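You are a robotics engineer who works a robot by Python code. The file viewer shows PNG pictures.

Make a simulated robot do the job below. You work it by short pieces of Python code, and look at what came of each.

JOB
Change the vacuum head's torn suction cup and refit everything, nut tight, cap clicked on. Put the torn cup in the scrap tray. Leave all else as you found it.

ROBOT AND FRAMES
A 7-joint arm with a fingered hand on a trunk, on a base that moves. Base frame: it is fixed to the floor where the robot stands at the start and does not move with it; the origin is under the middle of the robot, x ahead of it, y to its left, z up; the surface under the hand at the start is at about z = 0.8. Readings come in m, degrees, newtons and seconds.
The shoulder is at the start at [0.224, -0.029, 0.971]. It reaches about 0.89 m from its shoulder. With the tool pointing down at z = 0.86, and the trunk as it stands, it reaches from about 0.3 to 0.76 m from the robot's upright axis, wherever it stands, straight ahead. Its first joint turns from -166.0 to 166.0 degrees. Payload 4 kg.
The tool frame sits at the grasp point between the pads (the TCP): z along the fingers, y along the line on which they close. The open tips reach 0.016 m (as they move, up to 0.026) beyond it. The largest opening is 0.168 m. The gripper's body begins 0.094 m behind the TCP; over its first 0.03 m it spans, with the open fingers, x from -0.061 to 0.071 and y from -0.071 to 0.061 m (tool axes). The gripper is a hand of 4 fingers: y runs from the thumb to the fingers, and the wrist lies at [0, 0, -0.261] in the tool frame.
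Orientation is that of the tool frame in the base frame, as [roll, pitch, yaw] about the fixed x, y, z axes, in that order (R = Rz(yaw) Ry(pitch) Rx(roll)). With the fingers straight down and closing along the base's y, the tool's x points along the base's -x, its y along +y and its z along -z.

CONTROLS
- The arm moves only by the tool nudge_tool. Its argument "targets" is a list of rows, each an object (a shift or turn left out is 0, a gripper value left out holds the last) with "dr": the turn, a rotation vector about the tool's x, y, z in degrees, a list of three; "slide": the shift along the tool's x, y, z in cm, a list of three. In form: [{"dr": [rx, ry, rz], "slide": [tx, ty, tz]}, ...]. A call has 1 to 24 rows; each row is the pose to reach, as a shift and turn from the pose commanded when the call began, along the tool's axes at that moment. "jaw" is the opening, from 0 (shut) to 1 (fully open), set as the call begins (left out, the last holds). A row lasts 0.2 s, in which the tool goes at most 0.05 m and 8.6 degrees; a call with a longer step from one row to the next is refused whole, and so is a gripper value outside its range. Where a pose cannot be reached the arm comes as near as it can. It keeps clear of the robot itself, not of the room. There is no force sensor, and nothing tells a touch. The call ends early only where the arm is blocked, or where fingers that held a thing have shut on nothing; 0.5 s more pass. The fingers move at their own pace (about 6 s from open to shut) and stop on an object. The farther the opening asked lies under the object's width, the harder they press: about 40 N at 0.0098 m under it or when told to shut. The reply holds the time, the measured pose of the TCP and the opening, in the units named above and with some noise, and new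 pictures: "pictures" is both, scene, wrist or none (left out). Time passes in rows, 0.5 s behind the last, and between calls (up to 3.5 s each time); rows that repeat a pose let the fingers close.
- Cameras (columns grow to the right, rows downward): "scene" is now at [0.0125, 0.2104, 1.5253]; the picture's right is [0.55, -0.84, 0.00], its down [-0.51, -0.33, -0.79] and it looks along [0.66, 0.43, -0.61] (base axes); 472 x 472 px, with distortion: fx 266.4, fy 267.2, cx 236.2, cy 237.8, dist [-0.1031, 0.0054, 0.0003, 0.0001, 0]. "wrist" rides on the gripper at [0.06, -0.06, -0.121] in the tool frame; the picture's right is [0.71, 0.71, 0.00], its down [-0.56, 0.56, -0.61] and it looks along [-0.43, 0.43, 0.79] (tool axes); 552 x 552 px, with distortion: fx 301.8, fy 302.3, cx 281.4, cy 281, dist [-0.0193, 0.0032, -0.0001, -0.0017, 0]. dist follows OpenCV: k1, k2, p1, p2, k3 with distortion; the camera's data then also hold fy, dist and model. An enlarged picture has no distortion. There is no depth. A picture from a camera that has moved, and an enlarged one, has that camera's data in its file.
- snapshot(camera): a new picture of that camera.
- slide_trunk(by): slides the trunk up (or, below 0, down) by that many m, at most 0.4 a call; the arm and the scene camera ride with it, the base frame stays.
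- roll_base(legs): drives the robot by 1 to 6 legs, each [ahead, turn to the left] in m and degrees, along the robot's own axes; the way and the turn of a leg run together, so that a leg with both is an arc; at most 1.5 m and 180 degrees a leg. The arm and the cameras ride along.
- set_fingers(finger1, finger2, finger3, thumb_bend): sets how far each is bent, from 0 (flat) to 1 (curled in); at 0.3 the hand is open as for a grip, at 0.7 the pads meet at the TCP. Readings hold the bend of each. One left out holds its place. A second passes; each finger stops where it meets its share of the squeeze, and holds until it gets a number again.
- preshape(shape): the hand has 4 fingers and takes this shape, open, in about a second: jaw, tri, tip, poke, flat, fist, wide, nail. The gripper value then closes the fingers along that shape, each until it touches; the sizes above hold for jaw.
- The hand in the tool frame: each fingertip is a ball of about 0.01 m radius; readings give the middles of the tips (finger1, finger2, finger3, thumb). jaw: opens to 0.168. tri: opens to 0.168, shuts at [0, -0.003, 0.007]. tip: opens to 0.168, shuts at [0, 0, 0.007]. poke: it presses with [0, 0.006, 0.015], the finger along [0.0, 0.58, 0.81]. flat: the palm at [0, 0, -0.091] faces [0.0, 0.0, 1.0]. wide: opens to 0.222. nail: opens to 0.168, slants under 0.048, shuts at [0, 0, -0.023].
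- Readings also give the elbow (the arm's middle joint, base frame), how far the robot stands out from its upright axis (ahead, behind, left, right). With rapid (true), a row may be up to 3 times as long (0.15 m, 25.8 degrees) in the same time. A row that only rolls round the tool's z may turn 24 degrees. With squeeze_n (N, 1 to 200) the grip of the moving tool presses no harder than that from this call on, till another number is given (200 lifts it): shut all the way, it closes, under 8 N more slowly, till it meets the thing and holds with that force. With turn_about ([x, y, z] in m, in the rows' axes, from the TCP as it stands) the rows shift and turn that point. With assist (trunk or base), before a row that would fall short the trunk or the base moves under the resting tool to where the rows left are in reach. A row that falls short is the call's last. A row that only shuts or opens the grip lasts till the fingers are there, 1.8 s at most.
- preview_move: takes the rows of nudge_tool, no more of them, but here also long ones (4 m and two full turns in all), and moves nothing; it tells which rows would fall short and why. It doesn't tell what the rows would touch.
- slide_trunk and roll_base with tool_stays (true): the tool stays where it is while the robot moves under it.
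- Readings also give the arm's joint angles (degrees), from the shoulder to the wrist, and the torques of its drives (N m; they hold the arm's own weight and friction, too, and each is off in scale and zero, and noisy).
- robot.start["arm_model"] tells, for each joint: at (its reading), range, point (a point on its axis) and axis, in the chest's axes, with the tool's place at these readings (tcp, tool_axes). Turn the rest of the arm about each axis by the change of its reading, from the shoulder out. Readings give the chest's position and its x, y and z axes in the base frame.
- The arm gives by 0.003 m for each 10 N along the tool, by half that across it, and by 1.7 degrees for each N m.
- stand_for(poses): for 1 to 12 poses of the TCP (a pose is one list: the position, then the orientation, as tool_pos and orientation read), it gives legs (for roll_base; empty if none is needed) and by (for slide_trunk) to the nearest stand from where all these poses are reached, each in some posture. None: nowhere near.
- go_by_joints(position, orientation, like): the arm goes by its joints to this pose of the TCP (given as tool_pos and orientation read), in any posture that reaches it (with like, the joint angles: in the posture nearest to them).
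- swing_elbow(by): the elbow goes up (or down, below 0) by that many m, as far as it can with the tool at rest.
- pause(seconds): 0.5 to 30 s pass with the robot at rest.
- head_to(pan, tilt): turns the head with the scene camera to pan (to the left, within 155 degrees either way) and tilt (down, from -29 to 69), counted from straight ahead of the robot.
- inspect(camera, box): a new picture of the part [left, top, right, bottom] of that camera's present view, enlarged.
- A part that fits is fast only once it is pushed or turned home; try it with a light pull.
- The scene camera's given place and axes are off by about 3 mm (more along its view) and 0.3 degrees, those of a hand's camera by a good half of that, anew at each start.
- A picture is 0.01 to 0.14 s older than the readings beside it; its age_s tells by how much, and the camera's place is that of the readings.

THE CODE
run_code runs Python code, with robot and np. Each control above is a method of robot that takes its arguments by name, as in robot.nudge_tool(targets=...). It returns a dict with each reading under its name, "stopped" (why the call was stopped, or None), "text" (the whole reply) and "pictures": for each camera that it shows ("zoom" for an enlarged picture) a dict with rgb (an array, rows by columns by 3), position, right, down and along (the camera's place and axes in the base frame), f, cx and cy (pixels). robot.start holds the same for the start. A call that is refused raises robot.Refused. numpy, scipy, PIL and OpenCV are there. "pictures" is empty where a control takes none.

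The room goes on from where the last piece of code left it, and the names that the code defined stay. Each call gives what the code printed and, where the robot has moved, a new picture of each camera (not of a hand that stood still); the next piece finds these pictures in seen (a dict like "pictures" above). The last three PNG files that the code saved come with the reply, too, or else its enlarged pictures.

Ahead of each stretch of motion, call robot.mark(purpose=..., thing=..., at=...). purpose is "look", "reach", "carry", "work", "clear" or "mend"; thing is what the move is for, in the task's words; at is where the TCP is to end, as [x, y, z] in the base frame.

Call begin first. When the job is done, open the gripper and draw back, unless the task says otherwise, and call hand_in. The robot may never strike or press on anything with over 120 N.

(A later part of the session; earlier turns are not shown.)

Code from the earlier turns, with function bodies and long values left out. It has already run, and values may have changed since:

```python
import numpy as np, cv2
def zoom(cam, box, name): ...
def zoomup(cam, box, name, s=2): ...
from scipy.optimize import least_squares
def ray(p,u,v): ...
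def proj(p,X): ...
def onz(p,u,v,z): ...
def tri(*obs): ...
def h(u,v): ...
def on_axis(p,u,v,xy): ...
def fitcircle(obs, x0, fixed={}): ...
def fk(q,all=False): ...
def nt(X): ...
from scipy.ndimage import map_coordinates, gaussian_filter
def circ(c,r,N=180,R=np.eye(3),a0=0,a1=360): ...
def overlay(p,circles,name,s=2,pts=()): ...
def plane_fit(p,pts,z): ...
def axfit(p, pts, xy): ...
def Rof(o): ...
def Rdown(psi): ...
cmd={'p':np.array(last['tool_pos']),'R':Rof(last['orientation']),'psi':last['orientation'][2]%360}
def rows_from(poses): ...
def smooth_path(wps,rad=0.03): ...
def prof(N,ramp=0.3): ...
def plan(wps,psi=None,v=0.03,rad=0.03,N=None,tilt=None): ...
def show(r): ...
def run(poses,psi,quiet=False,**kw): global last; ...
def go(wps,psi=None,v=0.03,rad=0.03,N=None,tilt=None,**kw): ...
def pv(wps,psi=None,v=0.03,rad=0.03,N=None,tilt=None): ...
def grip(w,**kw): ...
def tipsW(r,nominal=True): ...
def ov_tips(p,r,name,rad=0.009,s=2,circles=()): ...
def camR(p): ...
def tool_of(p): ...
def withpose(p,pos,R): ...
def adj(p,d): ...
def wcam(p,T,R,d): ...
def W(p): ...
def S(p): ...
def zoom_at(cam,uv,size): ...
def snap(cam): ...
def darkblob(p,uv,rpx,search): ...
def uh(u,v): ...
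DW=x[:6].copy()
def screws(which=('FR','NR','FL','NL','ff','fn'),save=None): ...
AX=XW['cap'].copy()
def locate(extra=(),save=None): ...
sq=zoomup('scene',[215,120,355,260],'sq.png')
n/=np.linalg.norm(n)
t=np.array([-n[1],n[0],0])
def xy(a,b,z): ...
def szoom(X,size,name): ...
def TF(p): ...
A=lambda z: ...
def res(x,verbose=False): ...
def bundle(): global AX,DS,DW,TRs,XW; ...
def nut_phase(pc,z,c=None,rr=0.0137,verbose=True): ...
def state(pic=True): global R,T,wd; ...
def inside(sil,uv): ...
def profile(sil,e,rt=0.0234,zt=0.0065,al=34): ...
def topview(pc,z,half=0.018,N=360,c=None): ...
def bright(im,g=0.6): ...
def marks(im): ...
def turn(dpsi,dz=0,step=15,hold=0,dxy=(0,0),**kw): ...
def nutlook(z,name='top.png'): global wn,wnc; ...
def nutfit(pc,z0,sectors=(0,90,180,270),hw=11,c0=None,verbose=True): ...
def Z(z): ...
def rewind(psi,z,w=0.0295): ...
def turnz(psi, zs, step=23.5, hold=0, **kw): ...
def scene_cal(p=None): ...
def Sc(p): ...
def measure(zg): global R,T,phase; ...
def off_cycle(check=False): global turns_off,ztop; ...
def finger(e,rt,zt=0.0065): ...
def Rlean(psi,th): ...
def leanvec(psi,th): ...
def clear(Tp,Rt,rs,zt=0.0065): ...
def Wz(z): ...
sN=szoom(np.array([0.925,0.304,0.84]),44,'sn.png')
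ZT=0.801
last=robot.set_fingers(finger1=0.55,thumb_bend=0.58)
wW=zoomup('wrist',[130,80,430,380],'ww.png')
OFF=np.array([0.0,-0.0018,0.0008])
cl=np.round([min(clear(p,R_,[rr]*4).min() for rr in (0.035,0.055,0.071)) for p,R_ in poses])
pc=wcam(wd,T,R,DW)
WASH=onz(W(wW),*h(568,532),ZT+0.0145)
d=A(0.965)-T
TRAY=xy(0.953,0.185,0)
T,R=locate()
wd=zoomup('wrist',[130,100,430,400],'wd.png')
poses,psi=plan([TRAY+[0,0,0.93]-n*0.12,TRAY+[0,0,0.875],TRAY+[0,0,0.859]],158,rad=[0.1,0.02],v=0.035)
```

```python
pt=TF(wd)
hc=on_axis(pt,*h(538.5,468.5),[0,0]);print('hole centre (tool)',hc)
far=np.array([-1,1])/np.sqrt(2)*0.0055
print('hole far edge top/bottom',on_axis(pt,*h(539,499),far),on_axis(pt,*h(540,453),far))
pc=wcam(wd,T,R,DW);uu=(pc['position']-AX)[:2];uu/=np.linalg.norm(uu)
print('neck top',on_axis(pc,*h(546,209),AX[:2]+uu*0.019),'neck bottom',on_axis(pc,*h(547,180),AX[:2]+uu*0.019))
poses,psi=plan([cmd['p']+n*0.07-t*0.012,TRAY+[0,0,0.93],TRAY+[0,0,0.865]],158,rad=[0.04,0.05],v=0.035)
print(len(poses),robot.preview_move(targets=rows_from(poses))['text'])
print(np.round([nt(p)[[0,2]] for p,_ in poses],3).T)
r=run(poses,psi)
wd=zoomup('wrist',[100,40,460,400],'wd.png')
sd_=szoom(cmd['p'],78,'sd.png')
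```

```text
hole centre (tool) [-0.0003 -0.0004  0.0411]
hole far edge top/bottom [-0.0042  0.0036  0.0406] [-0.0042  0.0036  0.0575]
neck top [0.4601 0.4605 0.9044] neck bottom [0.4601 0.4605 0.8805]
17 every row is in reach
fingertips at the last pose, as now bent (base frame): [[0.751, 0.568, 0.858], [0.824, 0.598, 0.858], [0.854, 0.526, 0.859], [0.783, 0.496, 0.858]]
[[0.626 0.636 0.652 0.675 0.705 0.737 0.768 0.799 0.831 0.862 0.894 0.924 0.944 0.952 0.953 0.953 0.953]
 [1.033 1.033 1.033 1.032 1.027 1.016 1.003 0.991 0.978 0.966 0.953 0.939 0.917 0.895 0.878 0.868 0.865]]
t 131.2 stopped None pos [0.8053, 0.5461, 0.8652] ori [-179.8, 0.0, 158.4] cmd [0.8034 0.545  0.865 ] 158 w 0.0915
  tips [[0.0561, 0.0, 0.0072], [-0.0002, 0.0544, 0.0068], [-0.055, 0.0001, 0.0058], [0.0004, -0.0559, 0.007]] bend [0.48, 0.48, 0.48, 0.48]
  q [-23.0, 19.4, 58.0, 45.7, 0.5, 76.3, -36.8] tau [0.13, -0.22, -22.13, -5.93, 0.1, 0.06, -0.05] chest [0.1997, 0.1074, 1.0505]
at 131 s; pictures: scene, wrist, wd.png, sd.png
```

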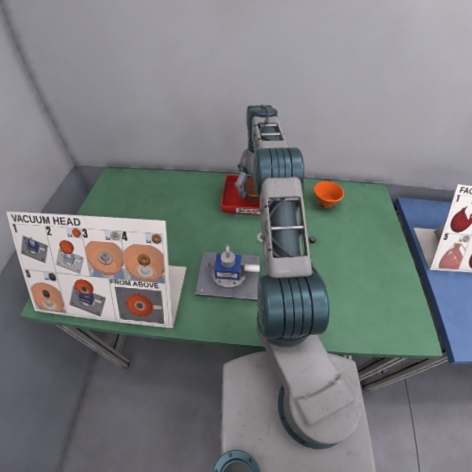

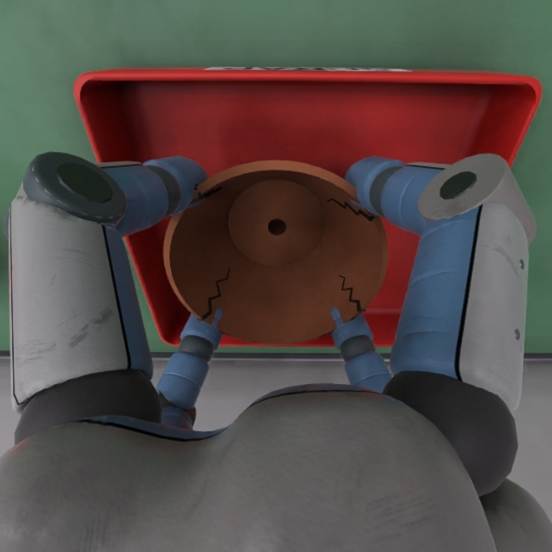

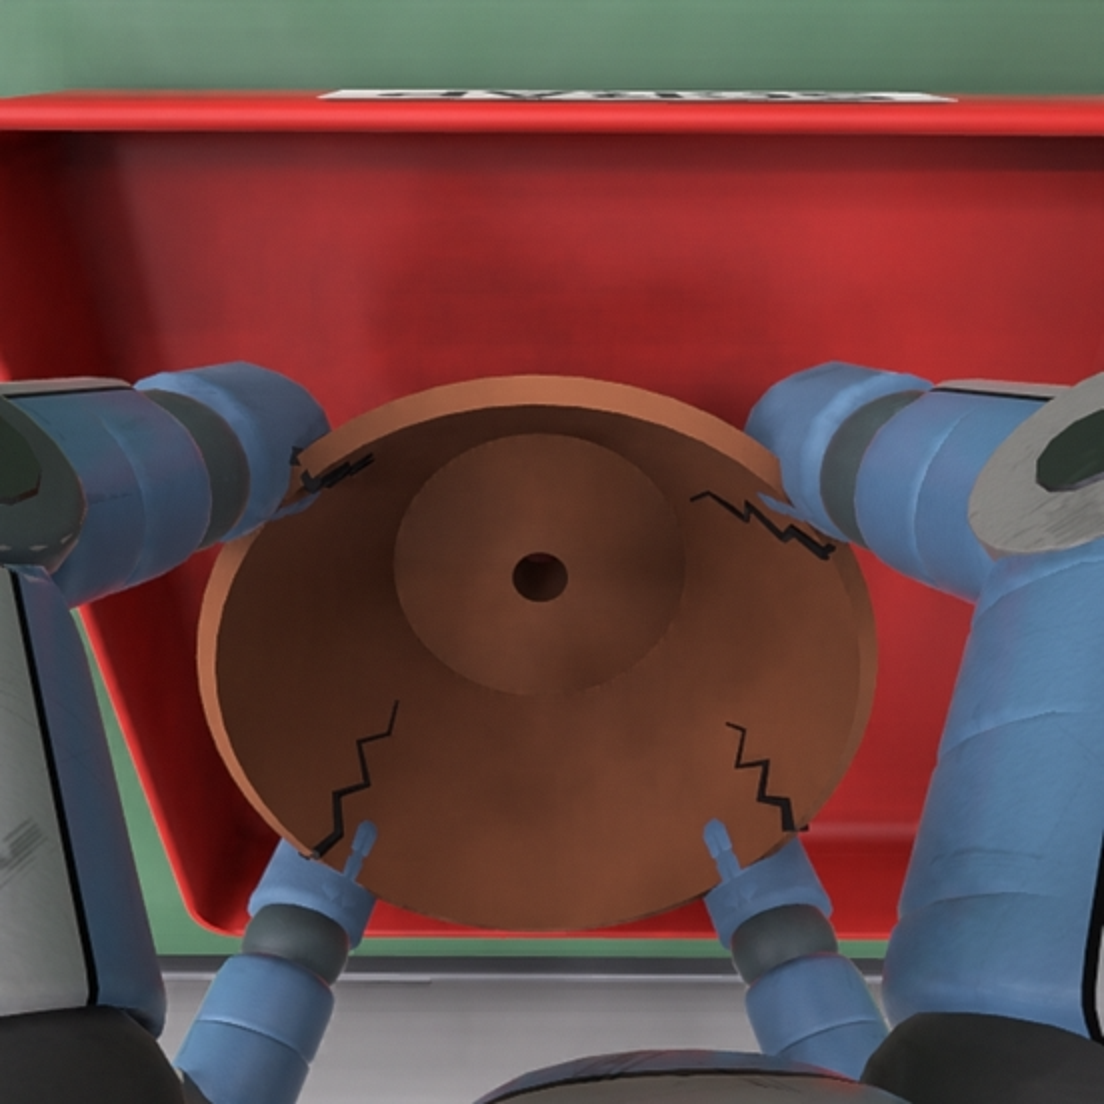

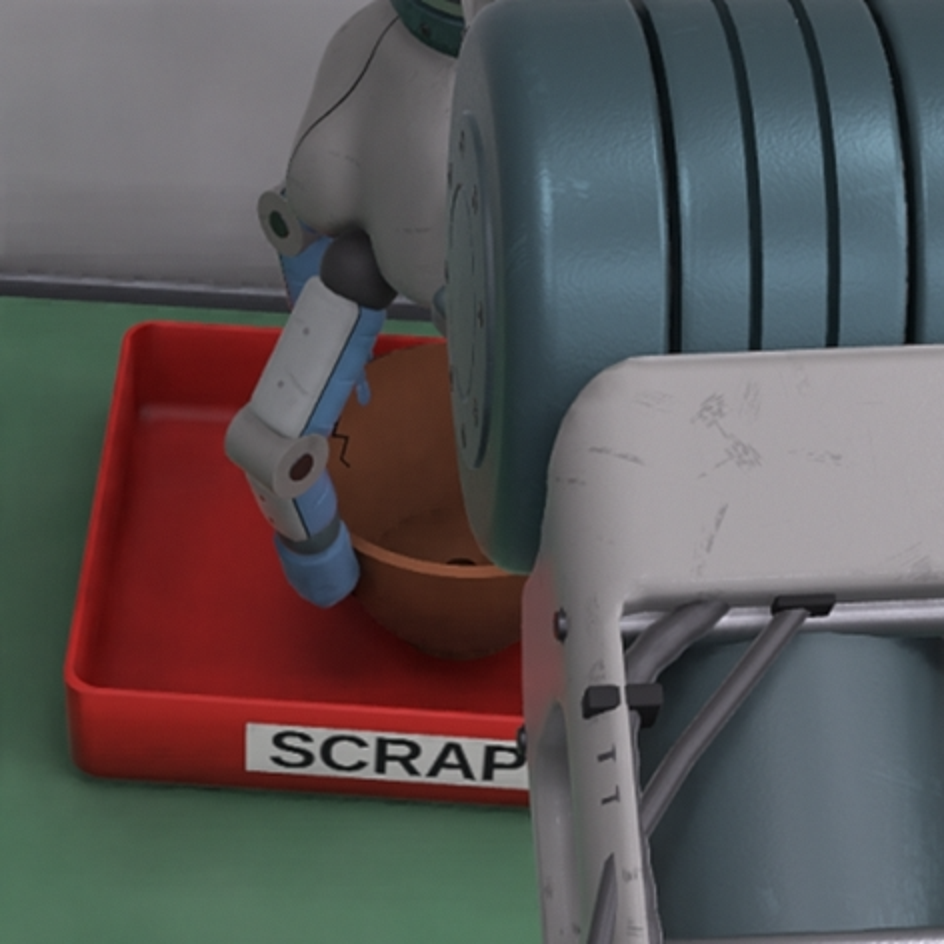

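```python
r=go([Z(0.8625)],N=1)
robot.mark(purpose="clear",thing="torn cup",at=list(Z(0.90)))
r=grip(0.122)
wd=zoomup('wrist',[100,40,460,400],'wd0.png')
NEW=np.array([0.918,0.3035,0])
robot.mark(purpose="reach",thing="new cup",at=list(NEW+[0,0,0.859]))
O2=np.array([-0.001,-0.001,0])
poses,psi=plan([Z(0.908),NEW+O2+[0,0,0.908],NEW+O2+[0,0,0.89]],200,rad=[0.018,0.015],v=0.035)
txt=robot.preview_move(targets=rows_from(poses))['text'];print(len(poses),txt)
print(np.round([nt(p)[[1,2]] for p,_ in poses],3).T)
assert txt.startswith('every')
r=run(poses,psi)
wd=zoomup('wrist',[130,100,430,400],'wd.png')
sd_=szoom(cmd['p'],78,'sd.png')
```

```text
t 131.6 stopped None pos [0.8036, 0.5468, 0.8629] ori [-179.8, 0.1, 158.4] cmd [0.8034 0.545  0.8625] 158 w 0.0915
  tips [[0.0548, -0.0009, 0.0075], [-0.0002, 0.0544, 0.0068], [-0.055, 0.0001, 0.0058], [0.0004, -0.0559, 0.007]] bend [0.48, 0.48, 0.48, 0.48]
  q [-23.3, 19.6, 58.0, 46.3, 0.6, 75.8, -36.8] tau [-0.18, 0.29, -21.38, -5.49, 0.11, -0.1, -0.02] chest [0.1995, 0.1075, 1.0505]
t 132.7 stopped None pos [0.804, 0.5463, 0.8617] ori [-179.8, 0.0, 158.4] cmd [0.8034 0.545  0.8625] 158 w 0.1228
  tips [[0.0711, 0.0001, 0.0074], [0.0004, 0.0701, 0.0068], [-0.0698, 0.0002, 0.0068], [0.0006, -0.0707, 0.0062]] bend [0.41, 0.41, 0.41, 0.41]
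  q [-23.3, 19.6, 58.1, 46.4, 0.6, 75.7, -36.8] tau [0.11, -0.25, -21.35, -5.83, 0.08, 0.02, -0.01] chest [0.1996, 0.1075, 1.0505]
14 every row is in reach
fingertips at the last pose, as now bent (base frame): [[0.851, 0.28, 0.883], [0.893, 0.37, 0.883], [0.983, 0.329, 0.883], [0.942, 0.238, 0.883]]
[[ 0.185  0.185  0.184  0.162  0.129  0.097  0.064  0.032 -0.001 -0.033 -0.06  -0.079 -0.083 -0.083]
 [ 0.866  0.878  0.897  0.908  0.908  0.908  0.908  0.908  0.908  0.908  0.908  0.904  0.894  0.89 ]]
t 135.9 stopped None pos [0.9172, 0.3043, 0.891] ori [179.9, -0.1, -160.1] cmd [0.917  0.3025 0.89  ] 200 w 0.1229
  tips [[0.0711, 0.0001, 0.0074], [0.0004, 0.0701, 0.0068], [-0.0698, 0.0002, 0.0068], [0.0006, -0.0707, 0.0062]] bend [0.41, 0.41, 0.41, 0.41]
  q [0.4, 18.3, 56.2, 44.1, -0.4, 79.8, -99.8] tau [-0.42, 0.01, -21.68, -5.59, 0.05, -0.08, 0.01] chest [0.1997, 0.1073, 1.0501]
at 136 s; pictures: scene, wrist, wd0.png, wd.png, sd.png
```

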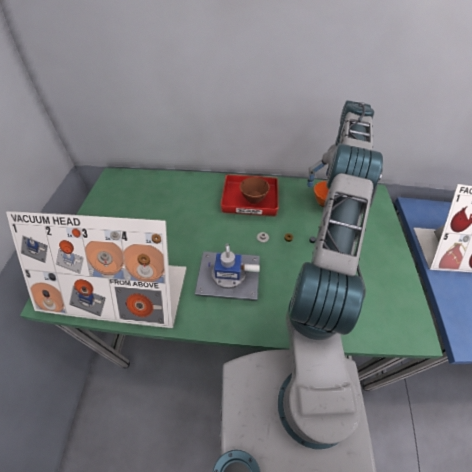

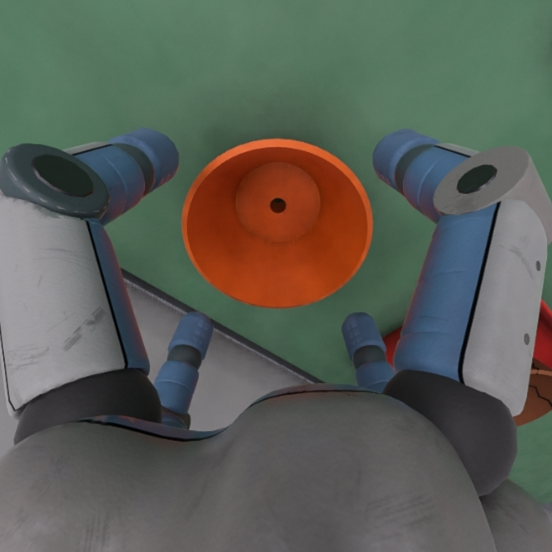

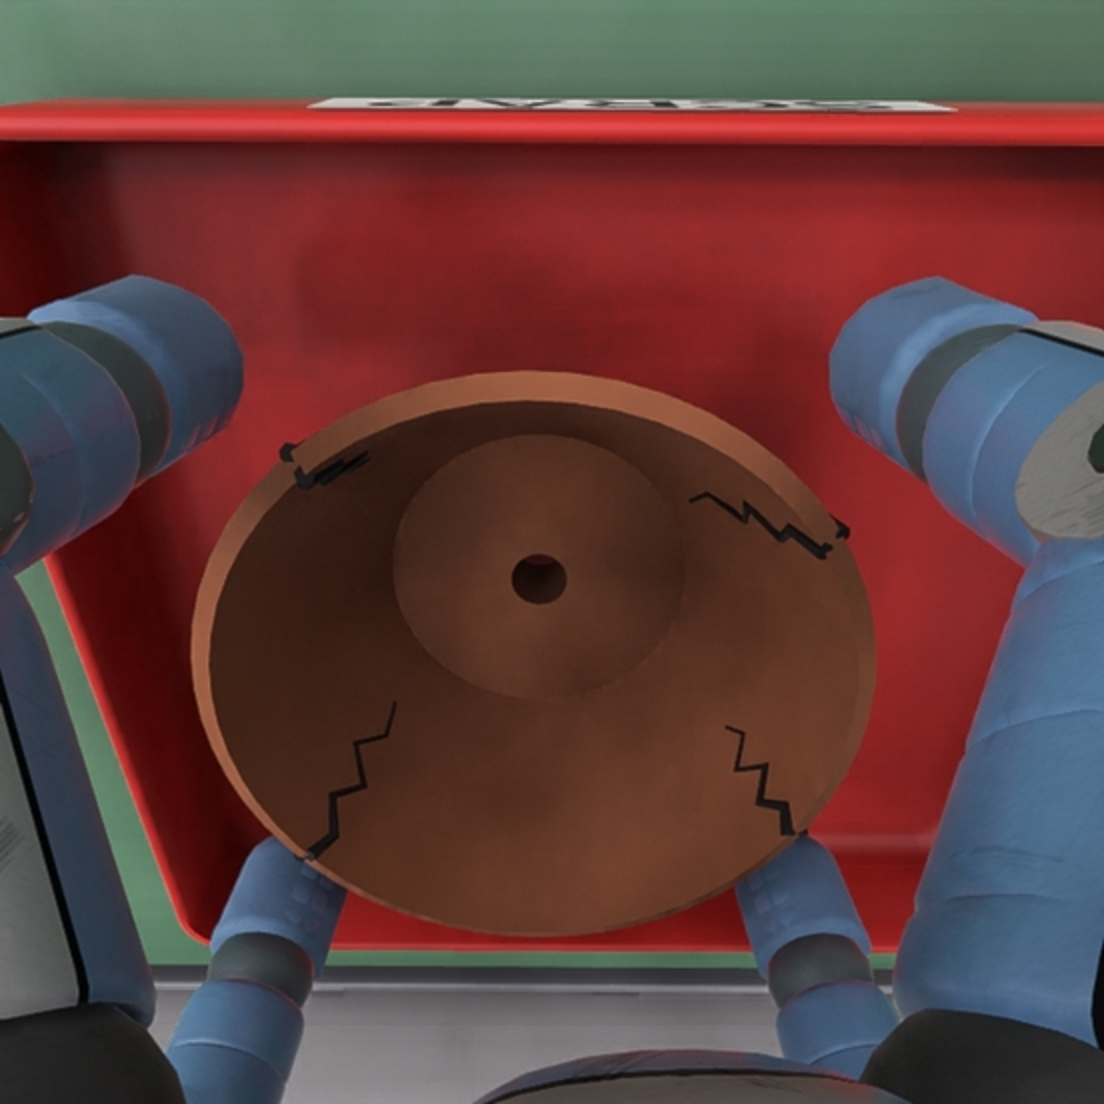

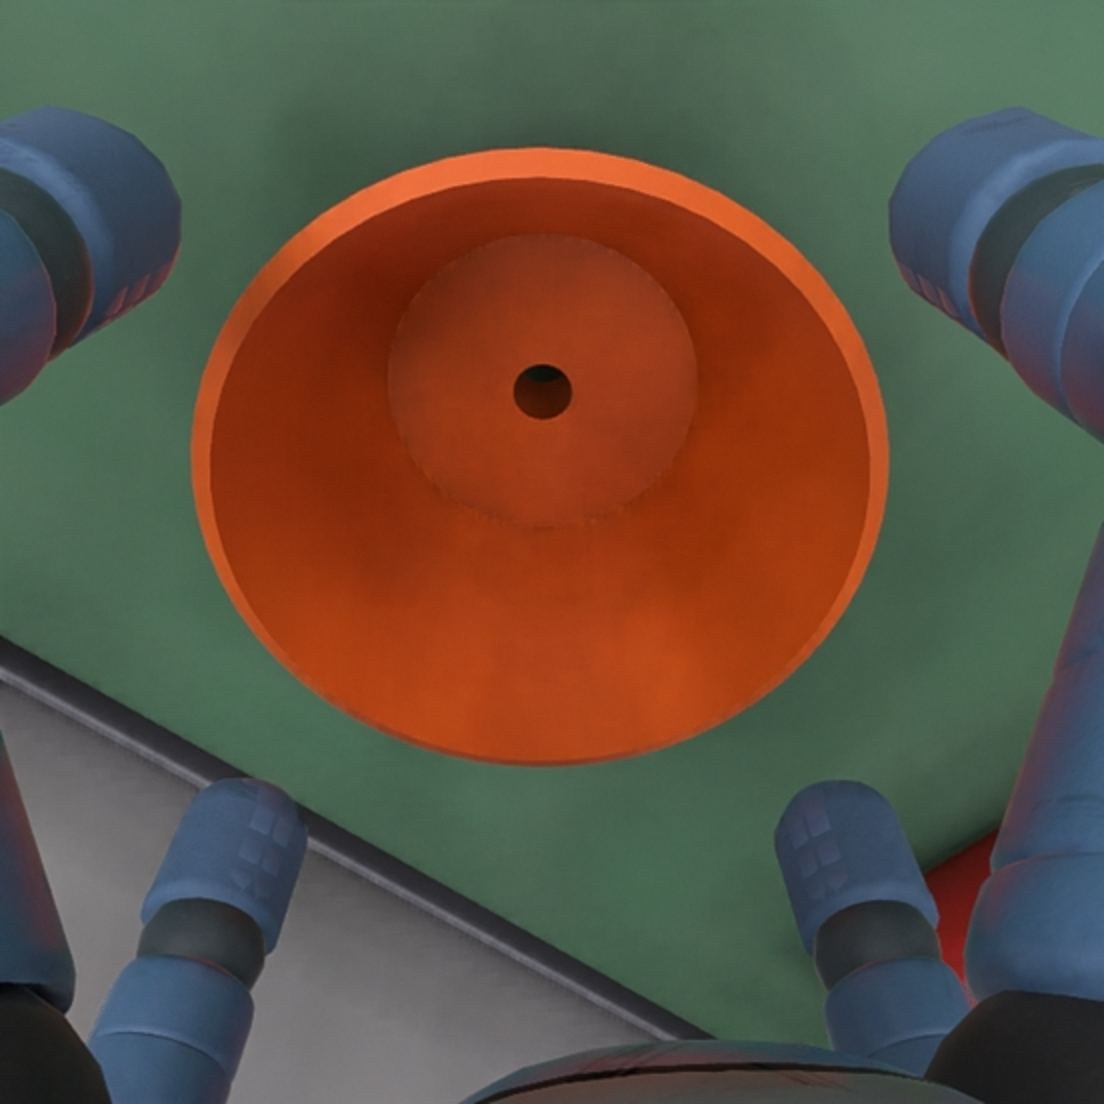

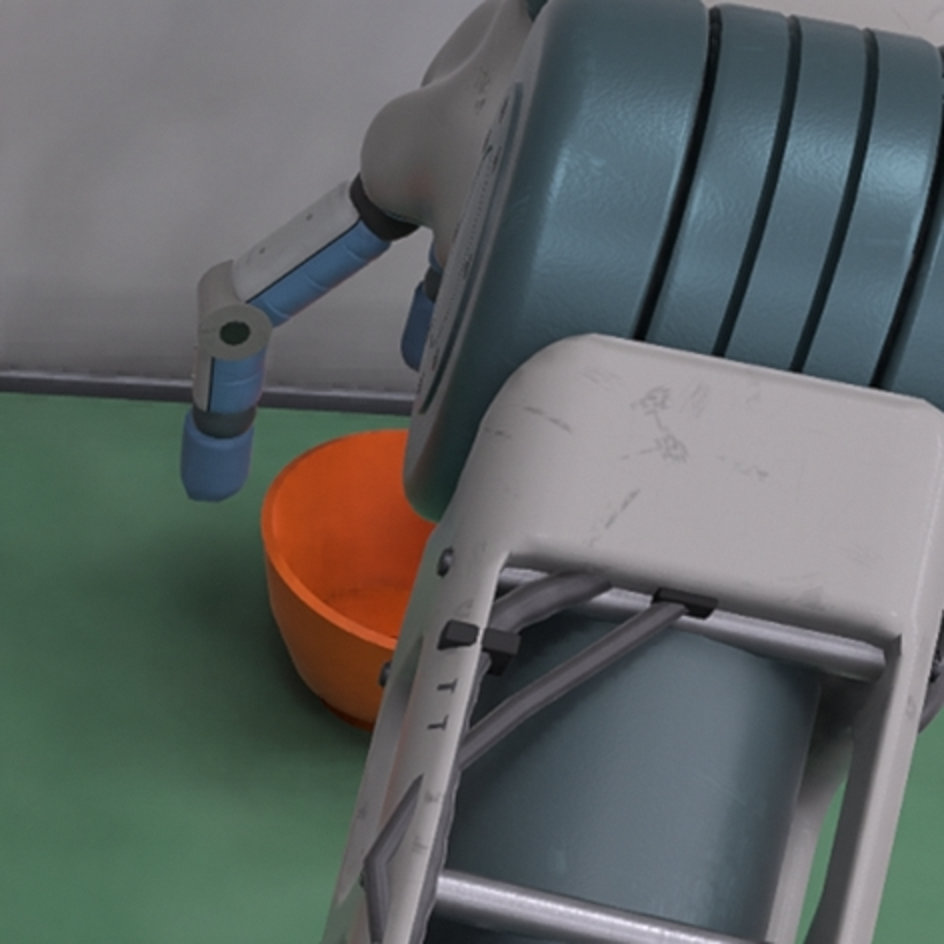

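```python
def edgefit(pc,c,rad,chan,sign=-1,w=0.002,N=120,fitz=True,fitr=False,mask=None,Rm=np.eye(3),minc=1.0):
    c=np.array(c,float);im=gaussian_filter(chan(pc['rgb'].astype(float)),0.7)
    for it,ww in enumerate((w,w*0.5)):
        pts=[]
        for a in np.linspace(0,2*np.pi,N,endpoint=False):
            if mask is not None and not mask(np.degrees(a)): continue
            rr=np.linspace(rad-ww,rad+ww,61);uv=proj(pc,c+np.stack([rr*np.cos(a),rr*np.sin(a),0*rr],1)@Rm.T)
            if uv.min()<1 or uv.max()>im.shape[0]-2: continue
            g=map_coordinates(im,[uv[:,1],uv[:,0]],order=3);d=sign*np.gradient(g)/np.linalg.norm(uv[1]-uv[0]);i=d.argmax()
            if 2<i<58 and d[i]>minc: pts.append(uv[i])
        rays=np.array([ray(pc,*q)[1] for q in pts])@Rm;o=Rm.T@pc['position'];cl=Rm.T@c
        def f(x):
            z=x[2] if fitz else cl[2];r_=x[3] if fitr else rad
            P=(o+rays*((z-o[2])/rays[:,2])[:,None])[:,:2]-x[:2];return np.r_[(np.linalg.norm(P,axis=1)-r_)*1000,(x[2]-cl[2])*1e-2,(x[3]-rad)*1e-2]
        s=least_squares(f,[*cl,rad],x_scale=1e-3,loss='cauchy',f_scale=0.15 if it else 0.4);c=Rm@s.x[:3];rad=s.x[3]
    print('   circle',c*1000,'r %.2f'%(rad*1000),'n',len(pts),'med %.3f'%np.median(abs(s.fun)))
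    return c,rad
RG=lambda im: im[...,0]-im[...,1]
RB=lambda im: im[...,0]-im[...,2]
GR=lambda im: im.mean(2)
pt=TF(wd);Rw=tool_of(wd)[1];Rm=Rw.T@Rdown(cmd['psi'])
c,_=edgefit(pt,[0,0,0.025],0.0527,RG,w=0.003,Rm=Rm)
hc=onz(pt,*h(542.5,392),c[2]+0.047);print(hc*1000)
d=Rw@(c+[0,0,0.0063]);print(d)
r=go([cmd['p']+d],N=5,quiet=True)
r=grip(0.08,squeeze_n=10)
wd=zoomup('wrist',[130,100,430,400],'wd.png')
```

```text
circle [ 0.5731 -0.5283 23.9942] r 52.70 n 120 med 0.037
[ 0.13   -0.2785 70.9942]
[-0.0004 -0.0006 -0.0303]
t 138.4 stopped None pos [0.9168, 0.3031, 0.8601] ori [179.9, -0.1, -160.1] cmd [0.9166 0.3019 0.8597] 200 w 0.0942
  tips [[0.0573, -0.0001, 0.0068], [-0.0007, 0.0583, 0.0067], [-0.0566, 0.0004, 0.007], [0.0, -0.0562, 0.0073]] bend [0.47, 0.47, 0.48, 0.48]
  q [-0.5, 19.6, 57.5, 47.7, -0.2, 74.8, -100.2] tau [-0.08, -0.38, -21.7, -6.18, 0.08, 0.0, -0.01] chest [0.1997, 0.1074, 1.0501]
at 138 s; pictures: scene, wrist, wd.png
```

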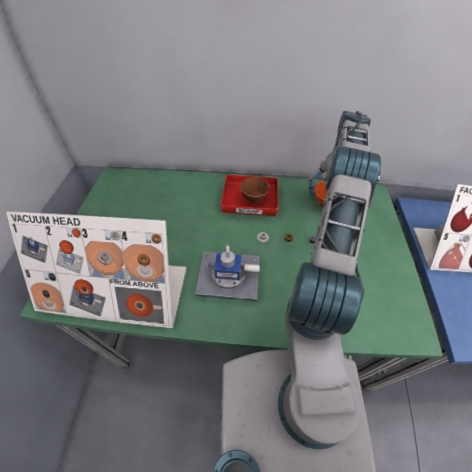

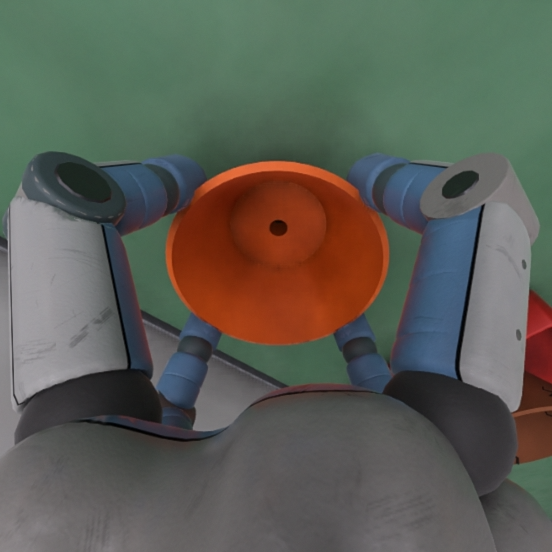

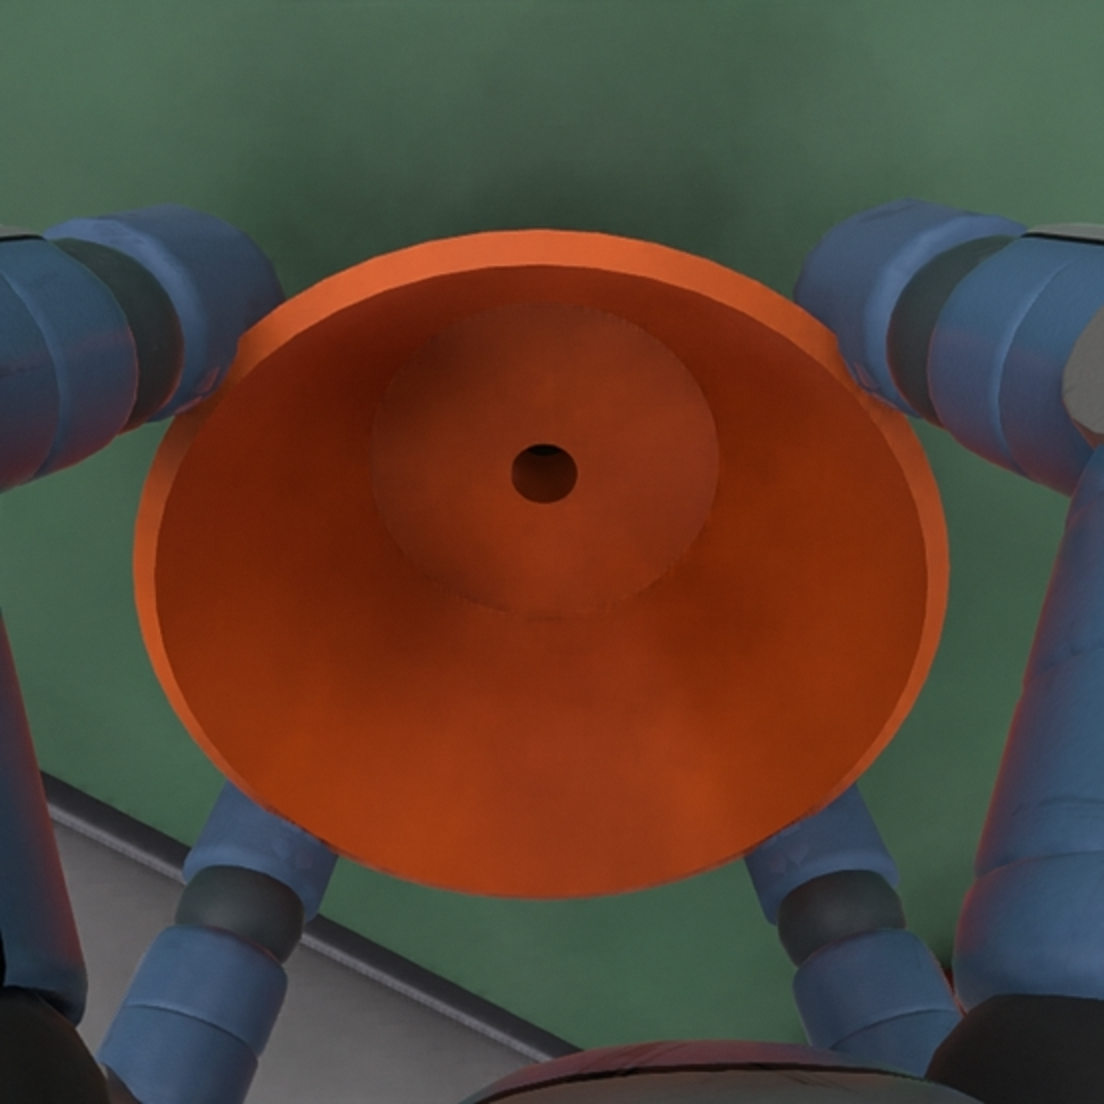

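```python
robot.mark(purpose="carry",thing="new cup",at=[AX[0],AX[1],0.9645])
OFF=np.array([0.0003,-0.0016,0.0003])
poses,psi=plan([Z(0.895),A(1.045)+n*0.09-t*0.08,A(1.045)+OFF,A(1.025)+OFF],256.6,rad=[0.025,0.06,0.018],v=0.04)
txt=robot.preview_move(targets=rows_from(poses))['text'];print(len(poses),txt);assert txt.startswith('every')
r=run(poses,psi)
CUPON=False
def locate2(which,extra=()):
    global screws
    f0=screws;screws=lambda save=None: f0(which,save)
    try: return locate(extra)
    finally: screws=f0
T,R=locate2(('FR','NR','ff'))
wd=zoomup('wrist',[130,100,430,400],'wd.png')
sd_=szoom(A(0.975),70,'sd.png')
pc=wcam(wd,T,R,DW)
c,_=edgefit(pc,T+[0,0,0.0063],0.0527,RG,w=0.003)
hc,_=edgefit(pc,c-[0,0,0.047],0.0055,lambda im: im[...,0],sign=1,w=0.002,fitz=False,fitr=True)
print('rim',(c-AX)*1000,'hole',(hc-AX)*1000)
```

```text
20 every row is in reach
fingertips at the last pose, as now bent (base frame): [[0.464, 0.414, 1.018], [0.421, 0.483, 1.018], [0.49, 0.525, 1.018], [0.531, 0.457, 1.018]]
t 142.9 stopped None pos [0.4748, 0.4698, 1.0243] ori [-179.9, 0.0, -103.4] cmd [0.4768 0.4684 1.0253] 256.6 w 0.0941
  tips [[0.0573, -0.0001, 0.0068], [-0.0004, 0.0572, 0.0061], [-0.0564, 0.0001, 0.0069], [0.0, -0.0562, 0.0073]] bend [0.47, 0.47, 0.48, 0.48]
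  q [-47.9, 32.8, -15.6, 118.3, 0.5, 77.2, -123.6] tau [-0.17, -0.03, -6.14, -6.11, -0.07, 0.0, 0.02] chest [0.1996, 0.1074, 1.0501]
located by ['FR', 'NR', 'ff'] T-AX mm [-1.1673  0.4982 63.6301] T-cmd [-1.4673  2.0982 -1.233 ] T-read [ 0.5452  0.7334 -0.233 ] tiltz [0.141 0.002] res [-0.1  0.6  0.3 -0.3 -0.  -0.3]
   circle [ 474.9316  470.3989 1030.823 ] r 52.70 n 119 med 0.072
   circle [474.684  471.0083 983.823 ] r 5.49 n 115 med 0.035
rim [-1.5809  0.3636 70.3861] hole [-1.8285  0.973  23.3861]
at 143 s; pictures: scene, wrist, wd.png, sd.png
```

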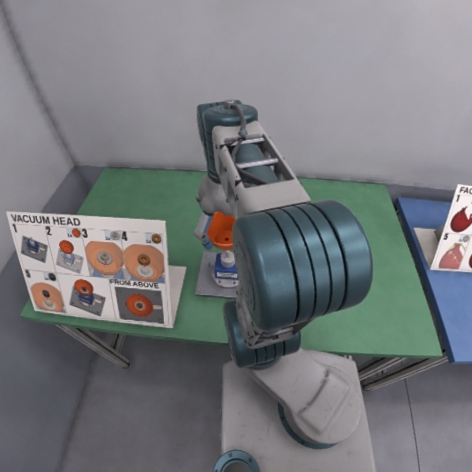

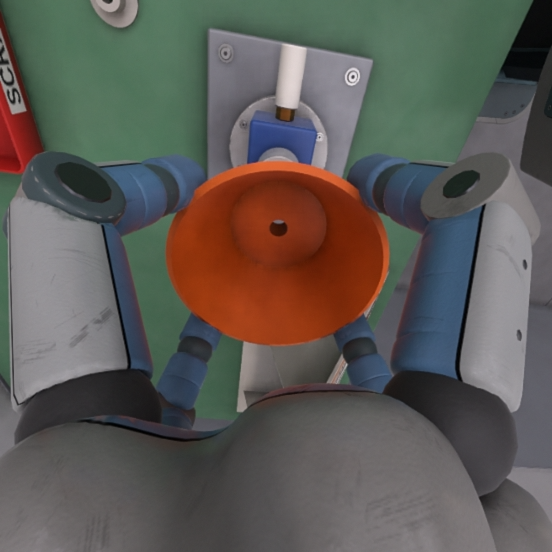

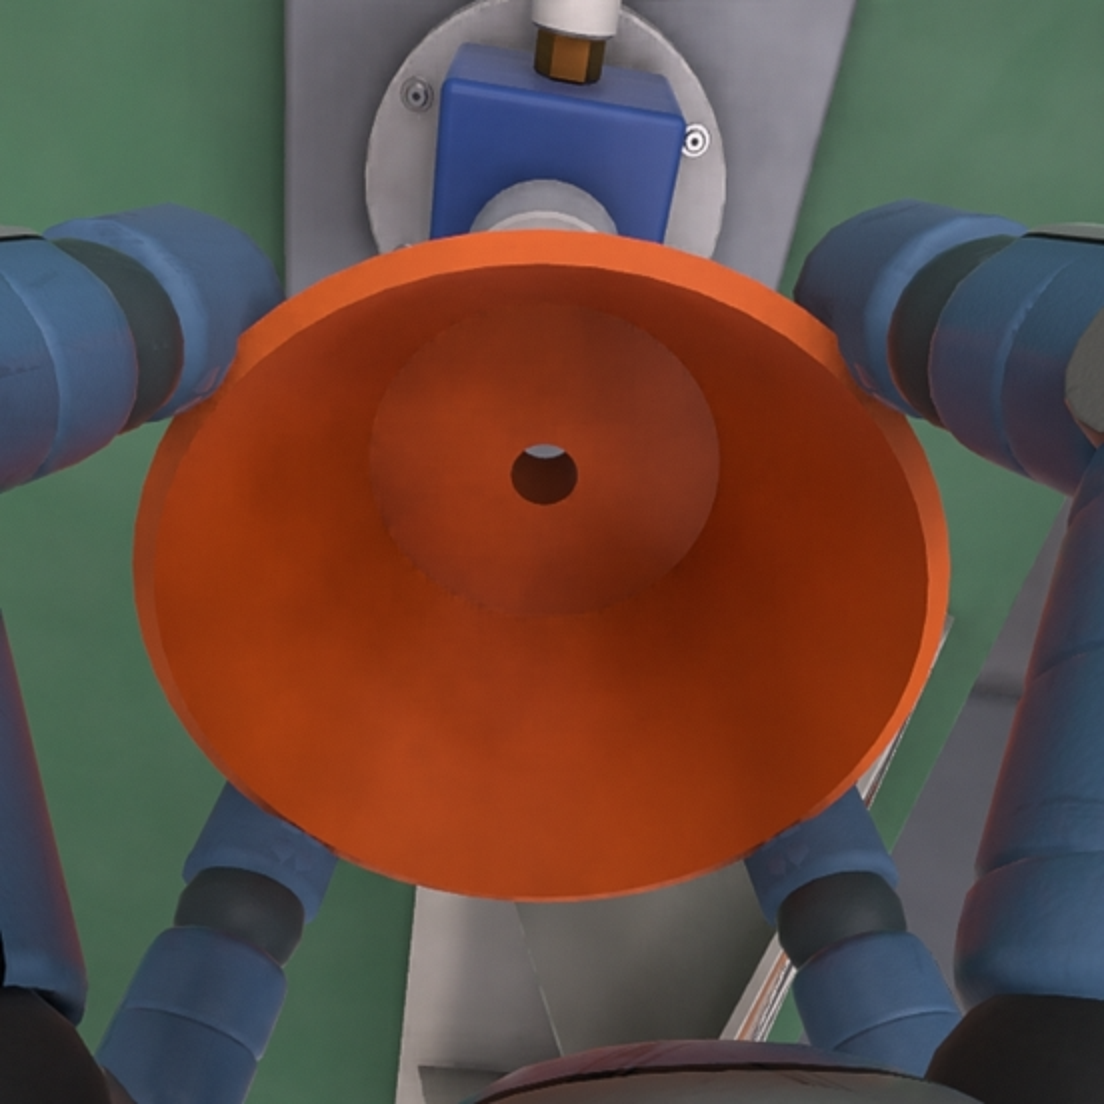

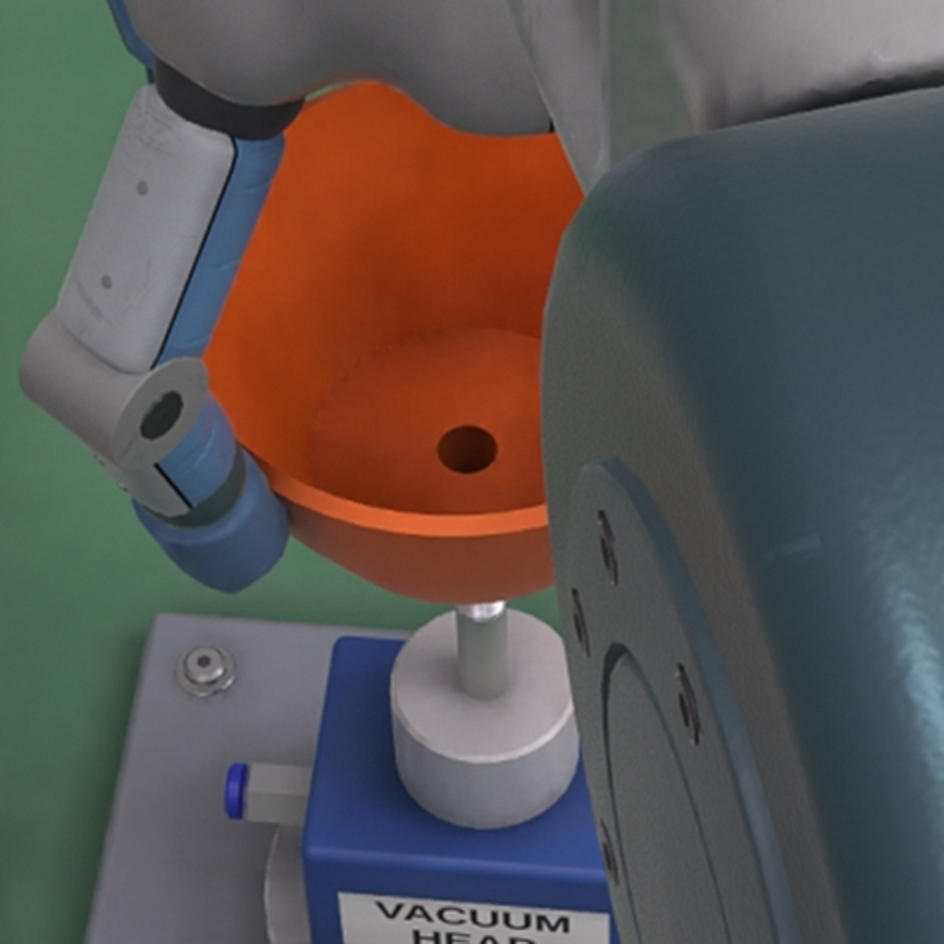

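```python
X,e=tri((pc,*proj(pc,hc)[0]),(Sc(sd_),*h(467,449)));print((X-AX)*1000,e)
holeT=R.T@((X+hc)/2-T);print(holeT)
d=A(0.9604+0.018+0.002)-(T+R@holeT)
r=go([cmd['p']+d],N=2,quiet=True)
T,R=locate2(('FR','NR','ff'));e=T+R@holeT-AX;print('hole',e*1000)
tau0=np.array(last['joint torques'])
if np.linalg.norm(e[:2])<1.1e-3:
    p0=cmd['p']-[e[0]*0.7,e[1]*0.7,0]
    r=run([(p0-[0,0,dz],cmd['R']) for dz in (0.0015,0.0035,0.006,0.009)],cmd['psi'])
    T,R=locate2(('FR','NR','ff'));e=T+R@holeT-AX;print('hole',e*1000,np.array(last['joint torques'])-tau0)
wd=zoomup('wrist',[130,100,430,400],'wd.png')
```

```text
[-1.5818  0.4304 24.2881] [np.float64(0.00011654931907158317), np.float64(0.00011654931907139619)]
[-0.      0.0007  0.0398]
located by ['FR', 'NR', 'ff'] T-AX mm [ 1.716  -0.0322 60.6218] T-cmd [-0.2892  2.2695 -0.3672] T-read [ 0.3285 -0.697   0.6588] tiltz [-0.0014  0.0442] res [-0.2  0.   0.1  0.3  0.2 -0.4]
hole [ 1.0791  0.2003 20.8304]
t 145.1 stopped None pos [0.4785, 0.4698, 1.0115] ori [-179.9, 0.0, -103.4] cmd [0.4778 0.4676 1.0124] 256.6 w 0.0941
  tips [[0.0573, -0.0001, 0.0068], [-0.0004, 0.0572, 0.0061], [-0.0564, 0.0001, 0.0069], [0.0, -0.0562, 0.0073]] bend [0.47, 0.47, 0.48, 0.48]
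  q [-47.5, 32.8, -15.1, 120.4, 0.4, 74.7, -123.8] tau [0.06, -0.32, -6.3, -6.25, 0.12, -0.03, -0.03] chest [0.1995, 0.1075, 1.0501]
located by ['FR', 'NR', 'ff'] T-AX mm [ 1.3568 -0.228  51.255 ] T-cmd [ 0.1069  2.2139 -0.7341] T-read [-0.6307  0.0072  0.1919] tiltz [ 0.0044 -0.0981] res [-0.2 -0.2 -0.   0.5  0.2 -0.4]
hole [ 0.7239 -0.0944 11.4631] [-0.12  0.28 -0.09 -0.34  0.01  0.04 -0.05]
at 145 s; pictures: scene, wrist, wd.png
```

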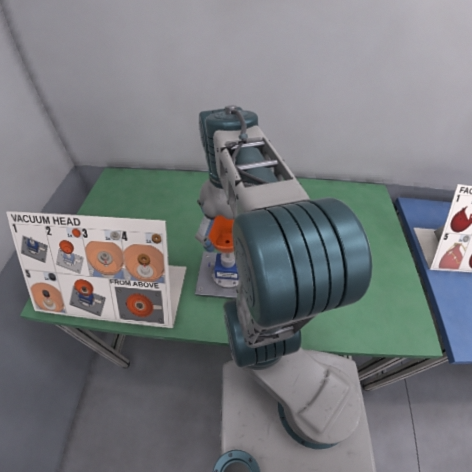

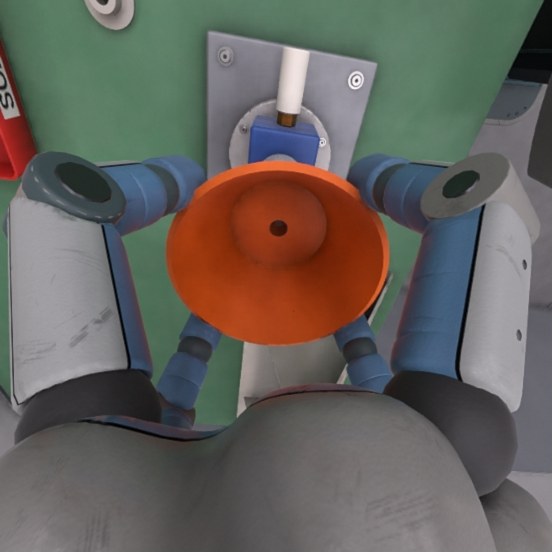

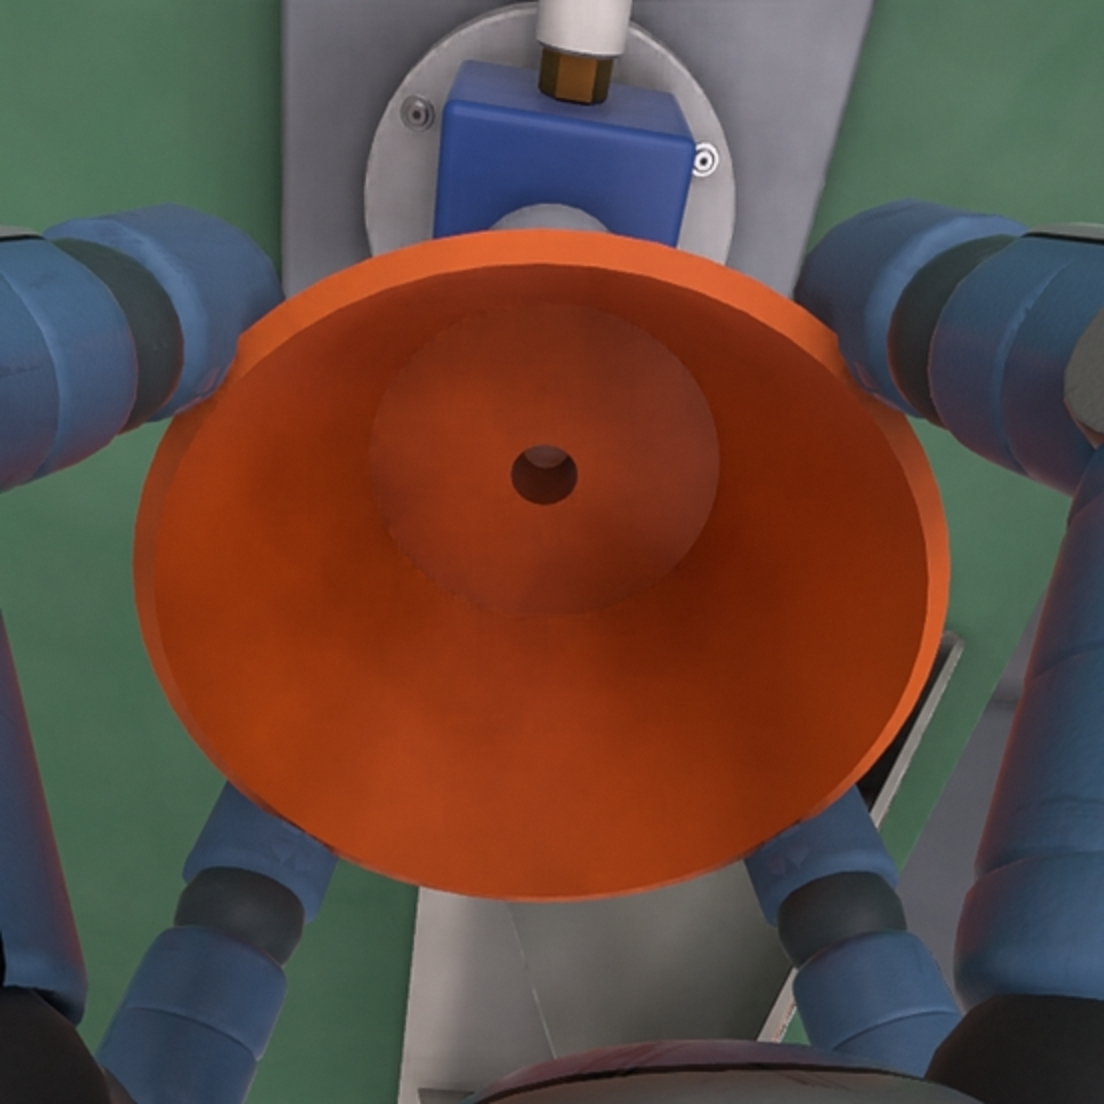

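```python
r=go([np.array([cmd['p'][0]-0.0005,cmd['p'][1],0.963])],N=9)
CUPON=True
T,R=locate2(('FR','NR','ff'))
wd=zoomup('wrist',[130,100,430,400],'wd.png')
pc=wcam(wd,T,R,DW)
c,_=edgefit(pc,T+[0,0,0.0063],0.0527,RG,w=0.003);print('rim',(c-AX)*1000,c[2])
```

```text
t 147.4 stopped None pos [0.477, 0.4691, 0.965] ori [-179.9, 0.0, -103.4] cmd [0.4773 0.4676 0.963 ] 256.6 w 0.0943
  tips [[0.0573, -0.0001, 0.0068], [-0.0004, 0.0572, 0.0061], [-0.0564, 0.0001, 0.0069], [0.0, -0.0562, 0.0073]] bend [0.47, 0.47, 0.48, 0.48]
  q [-47.3, 32.5, -12.7, 128.1, 0.2, 64.6, -123.5] tau [0.26, -0.38, -4.64, -4.88, 0.06, -0.14, 0.0] chest [0.1993, 0.1072, 1.0502]
located by ['FR', 'NR', 'ff'] T-AX mm [ 0.7309 -0.6351  3.3031] T-cmd [-0.019   1.8069  0.74  ] T-read [ 0.2434  0.3002 -1.26  ] tiltz [0.0897 0.0385] res [-0.3  0.3 -0.1 -0.6  0.5  0.3]
   circle [476.7672 469.1867 970.7945] r 52.70 n 119 med 0.032
rim [ 0.2547 -0.8485 10.3576] 0.9707945209644723
at 147 s; pictures: scene, wrist, wd.png
```

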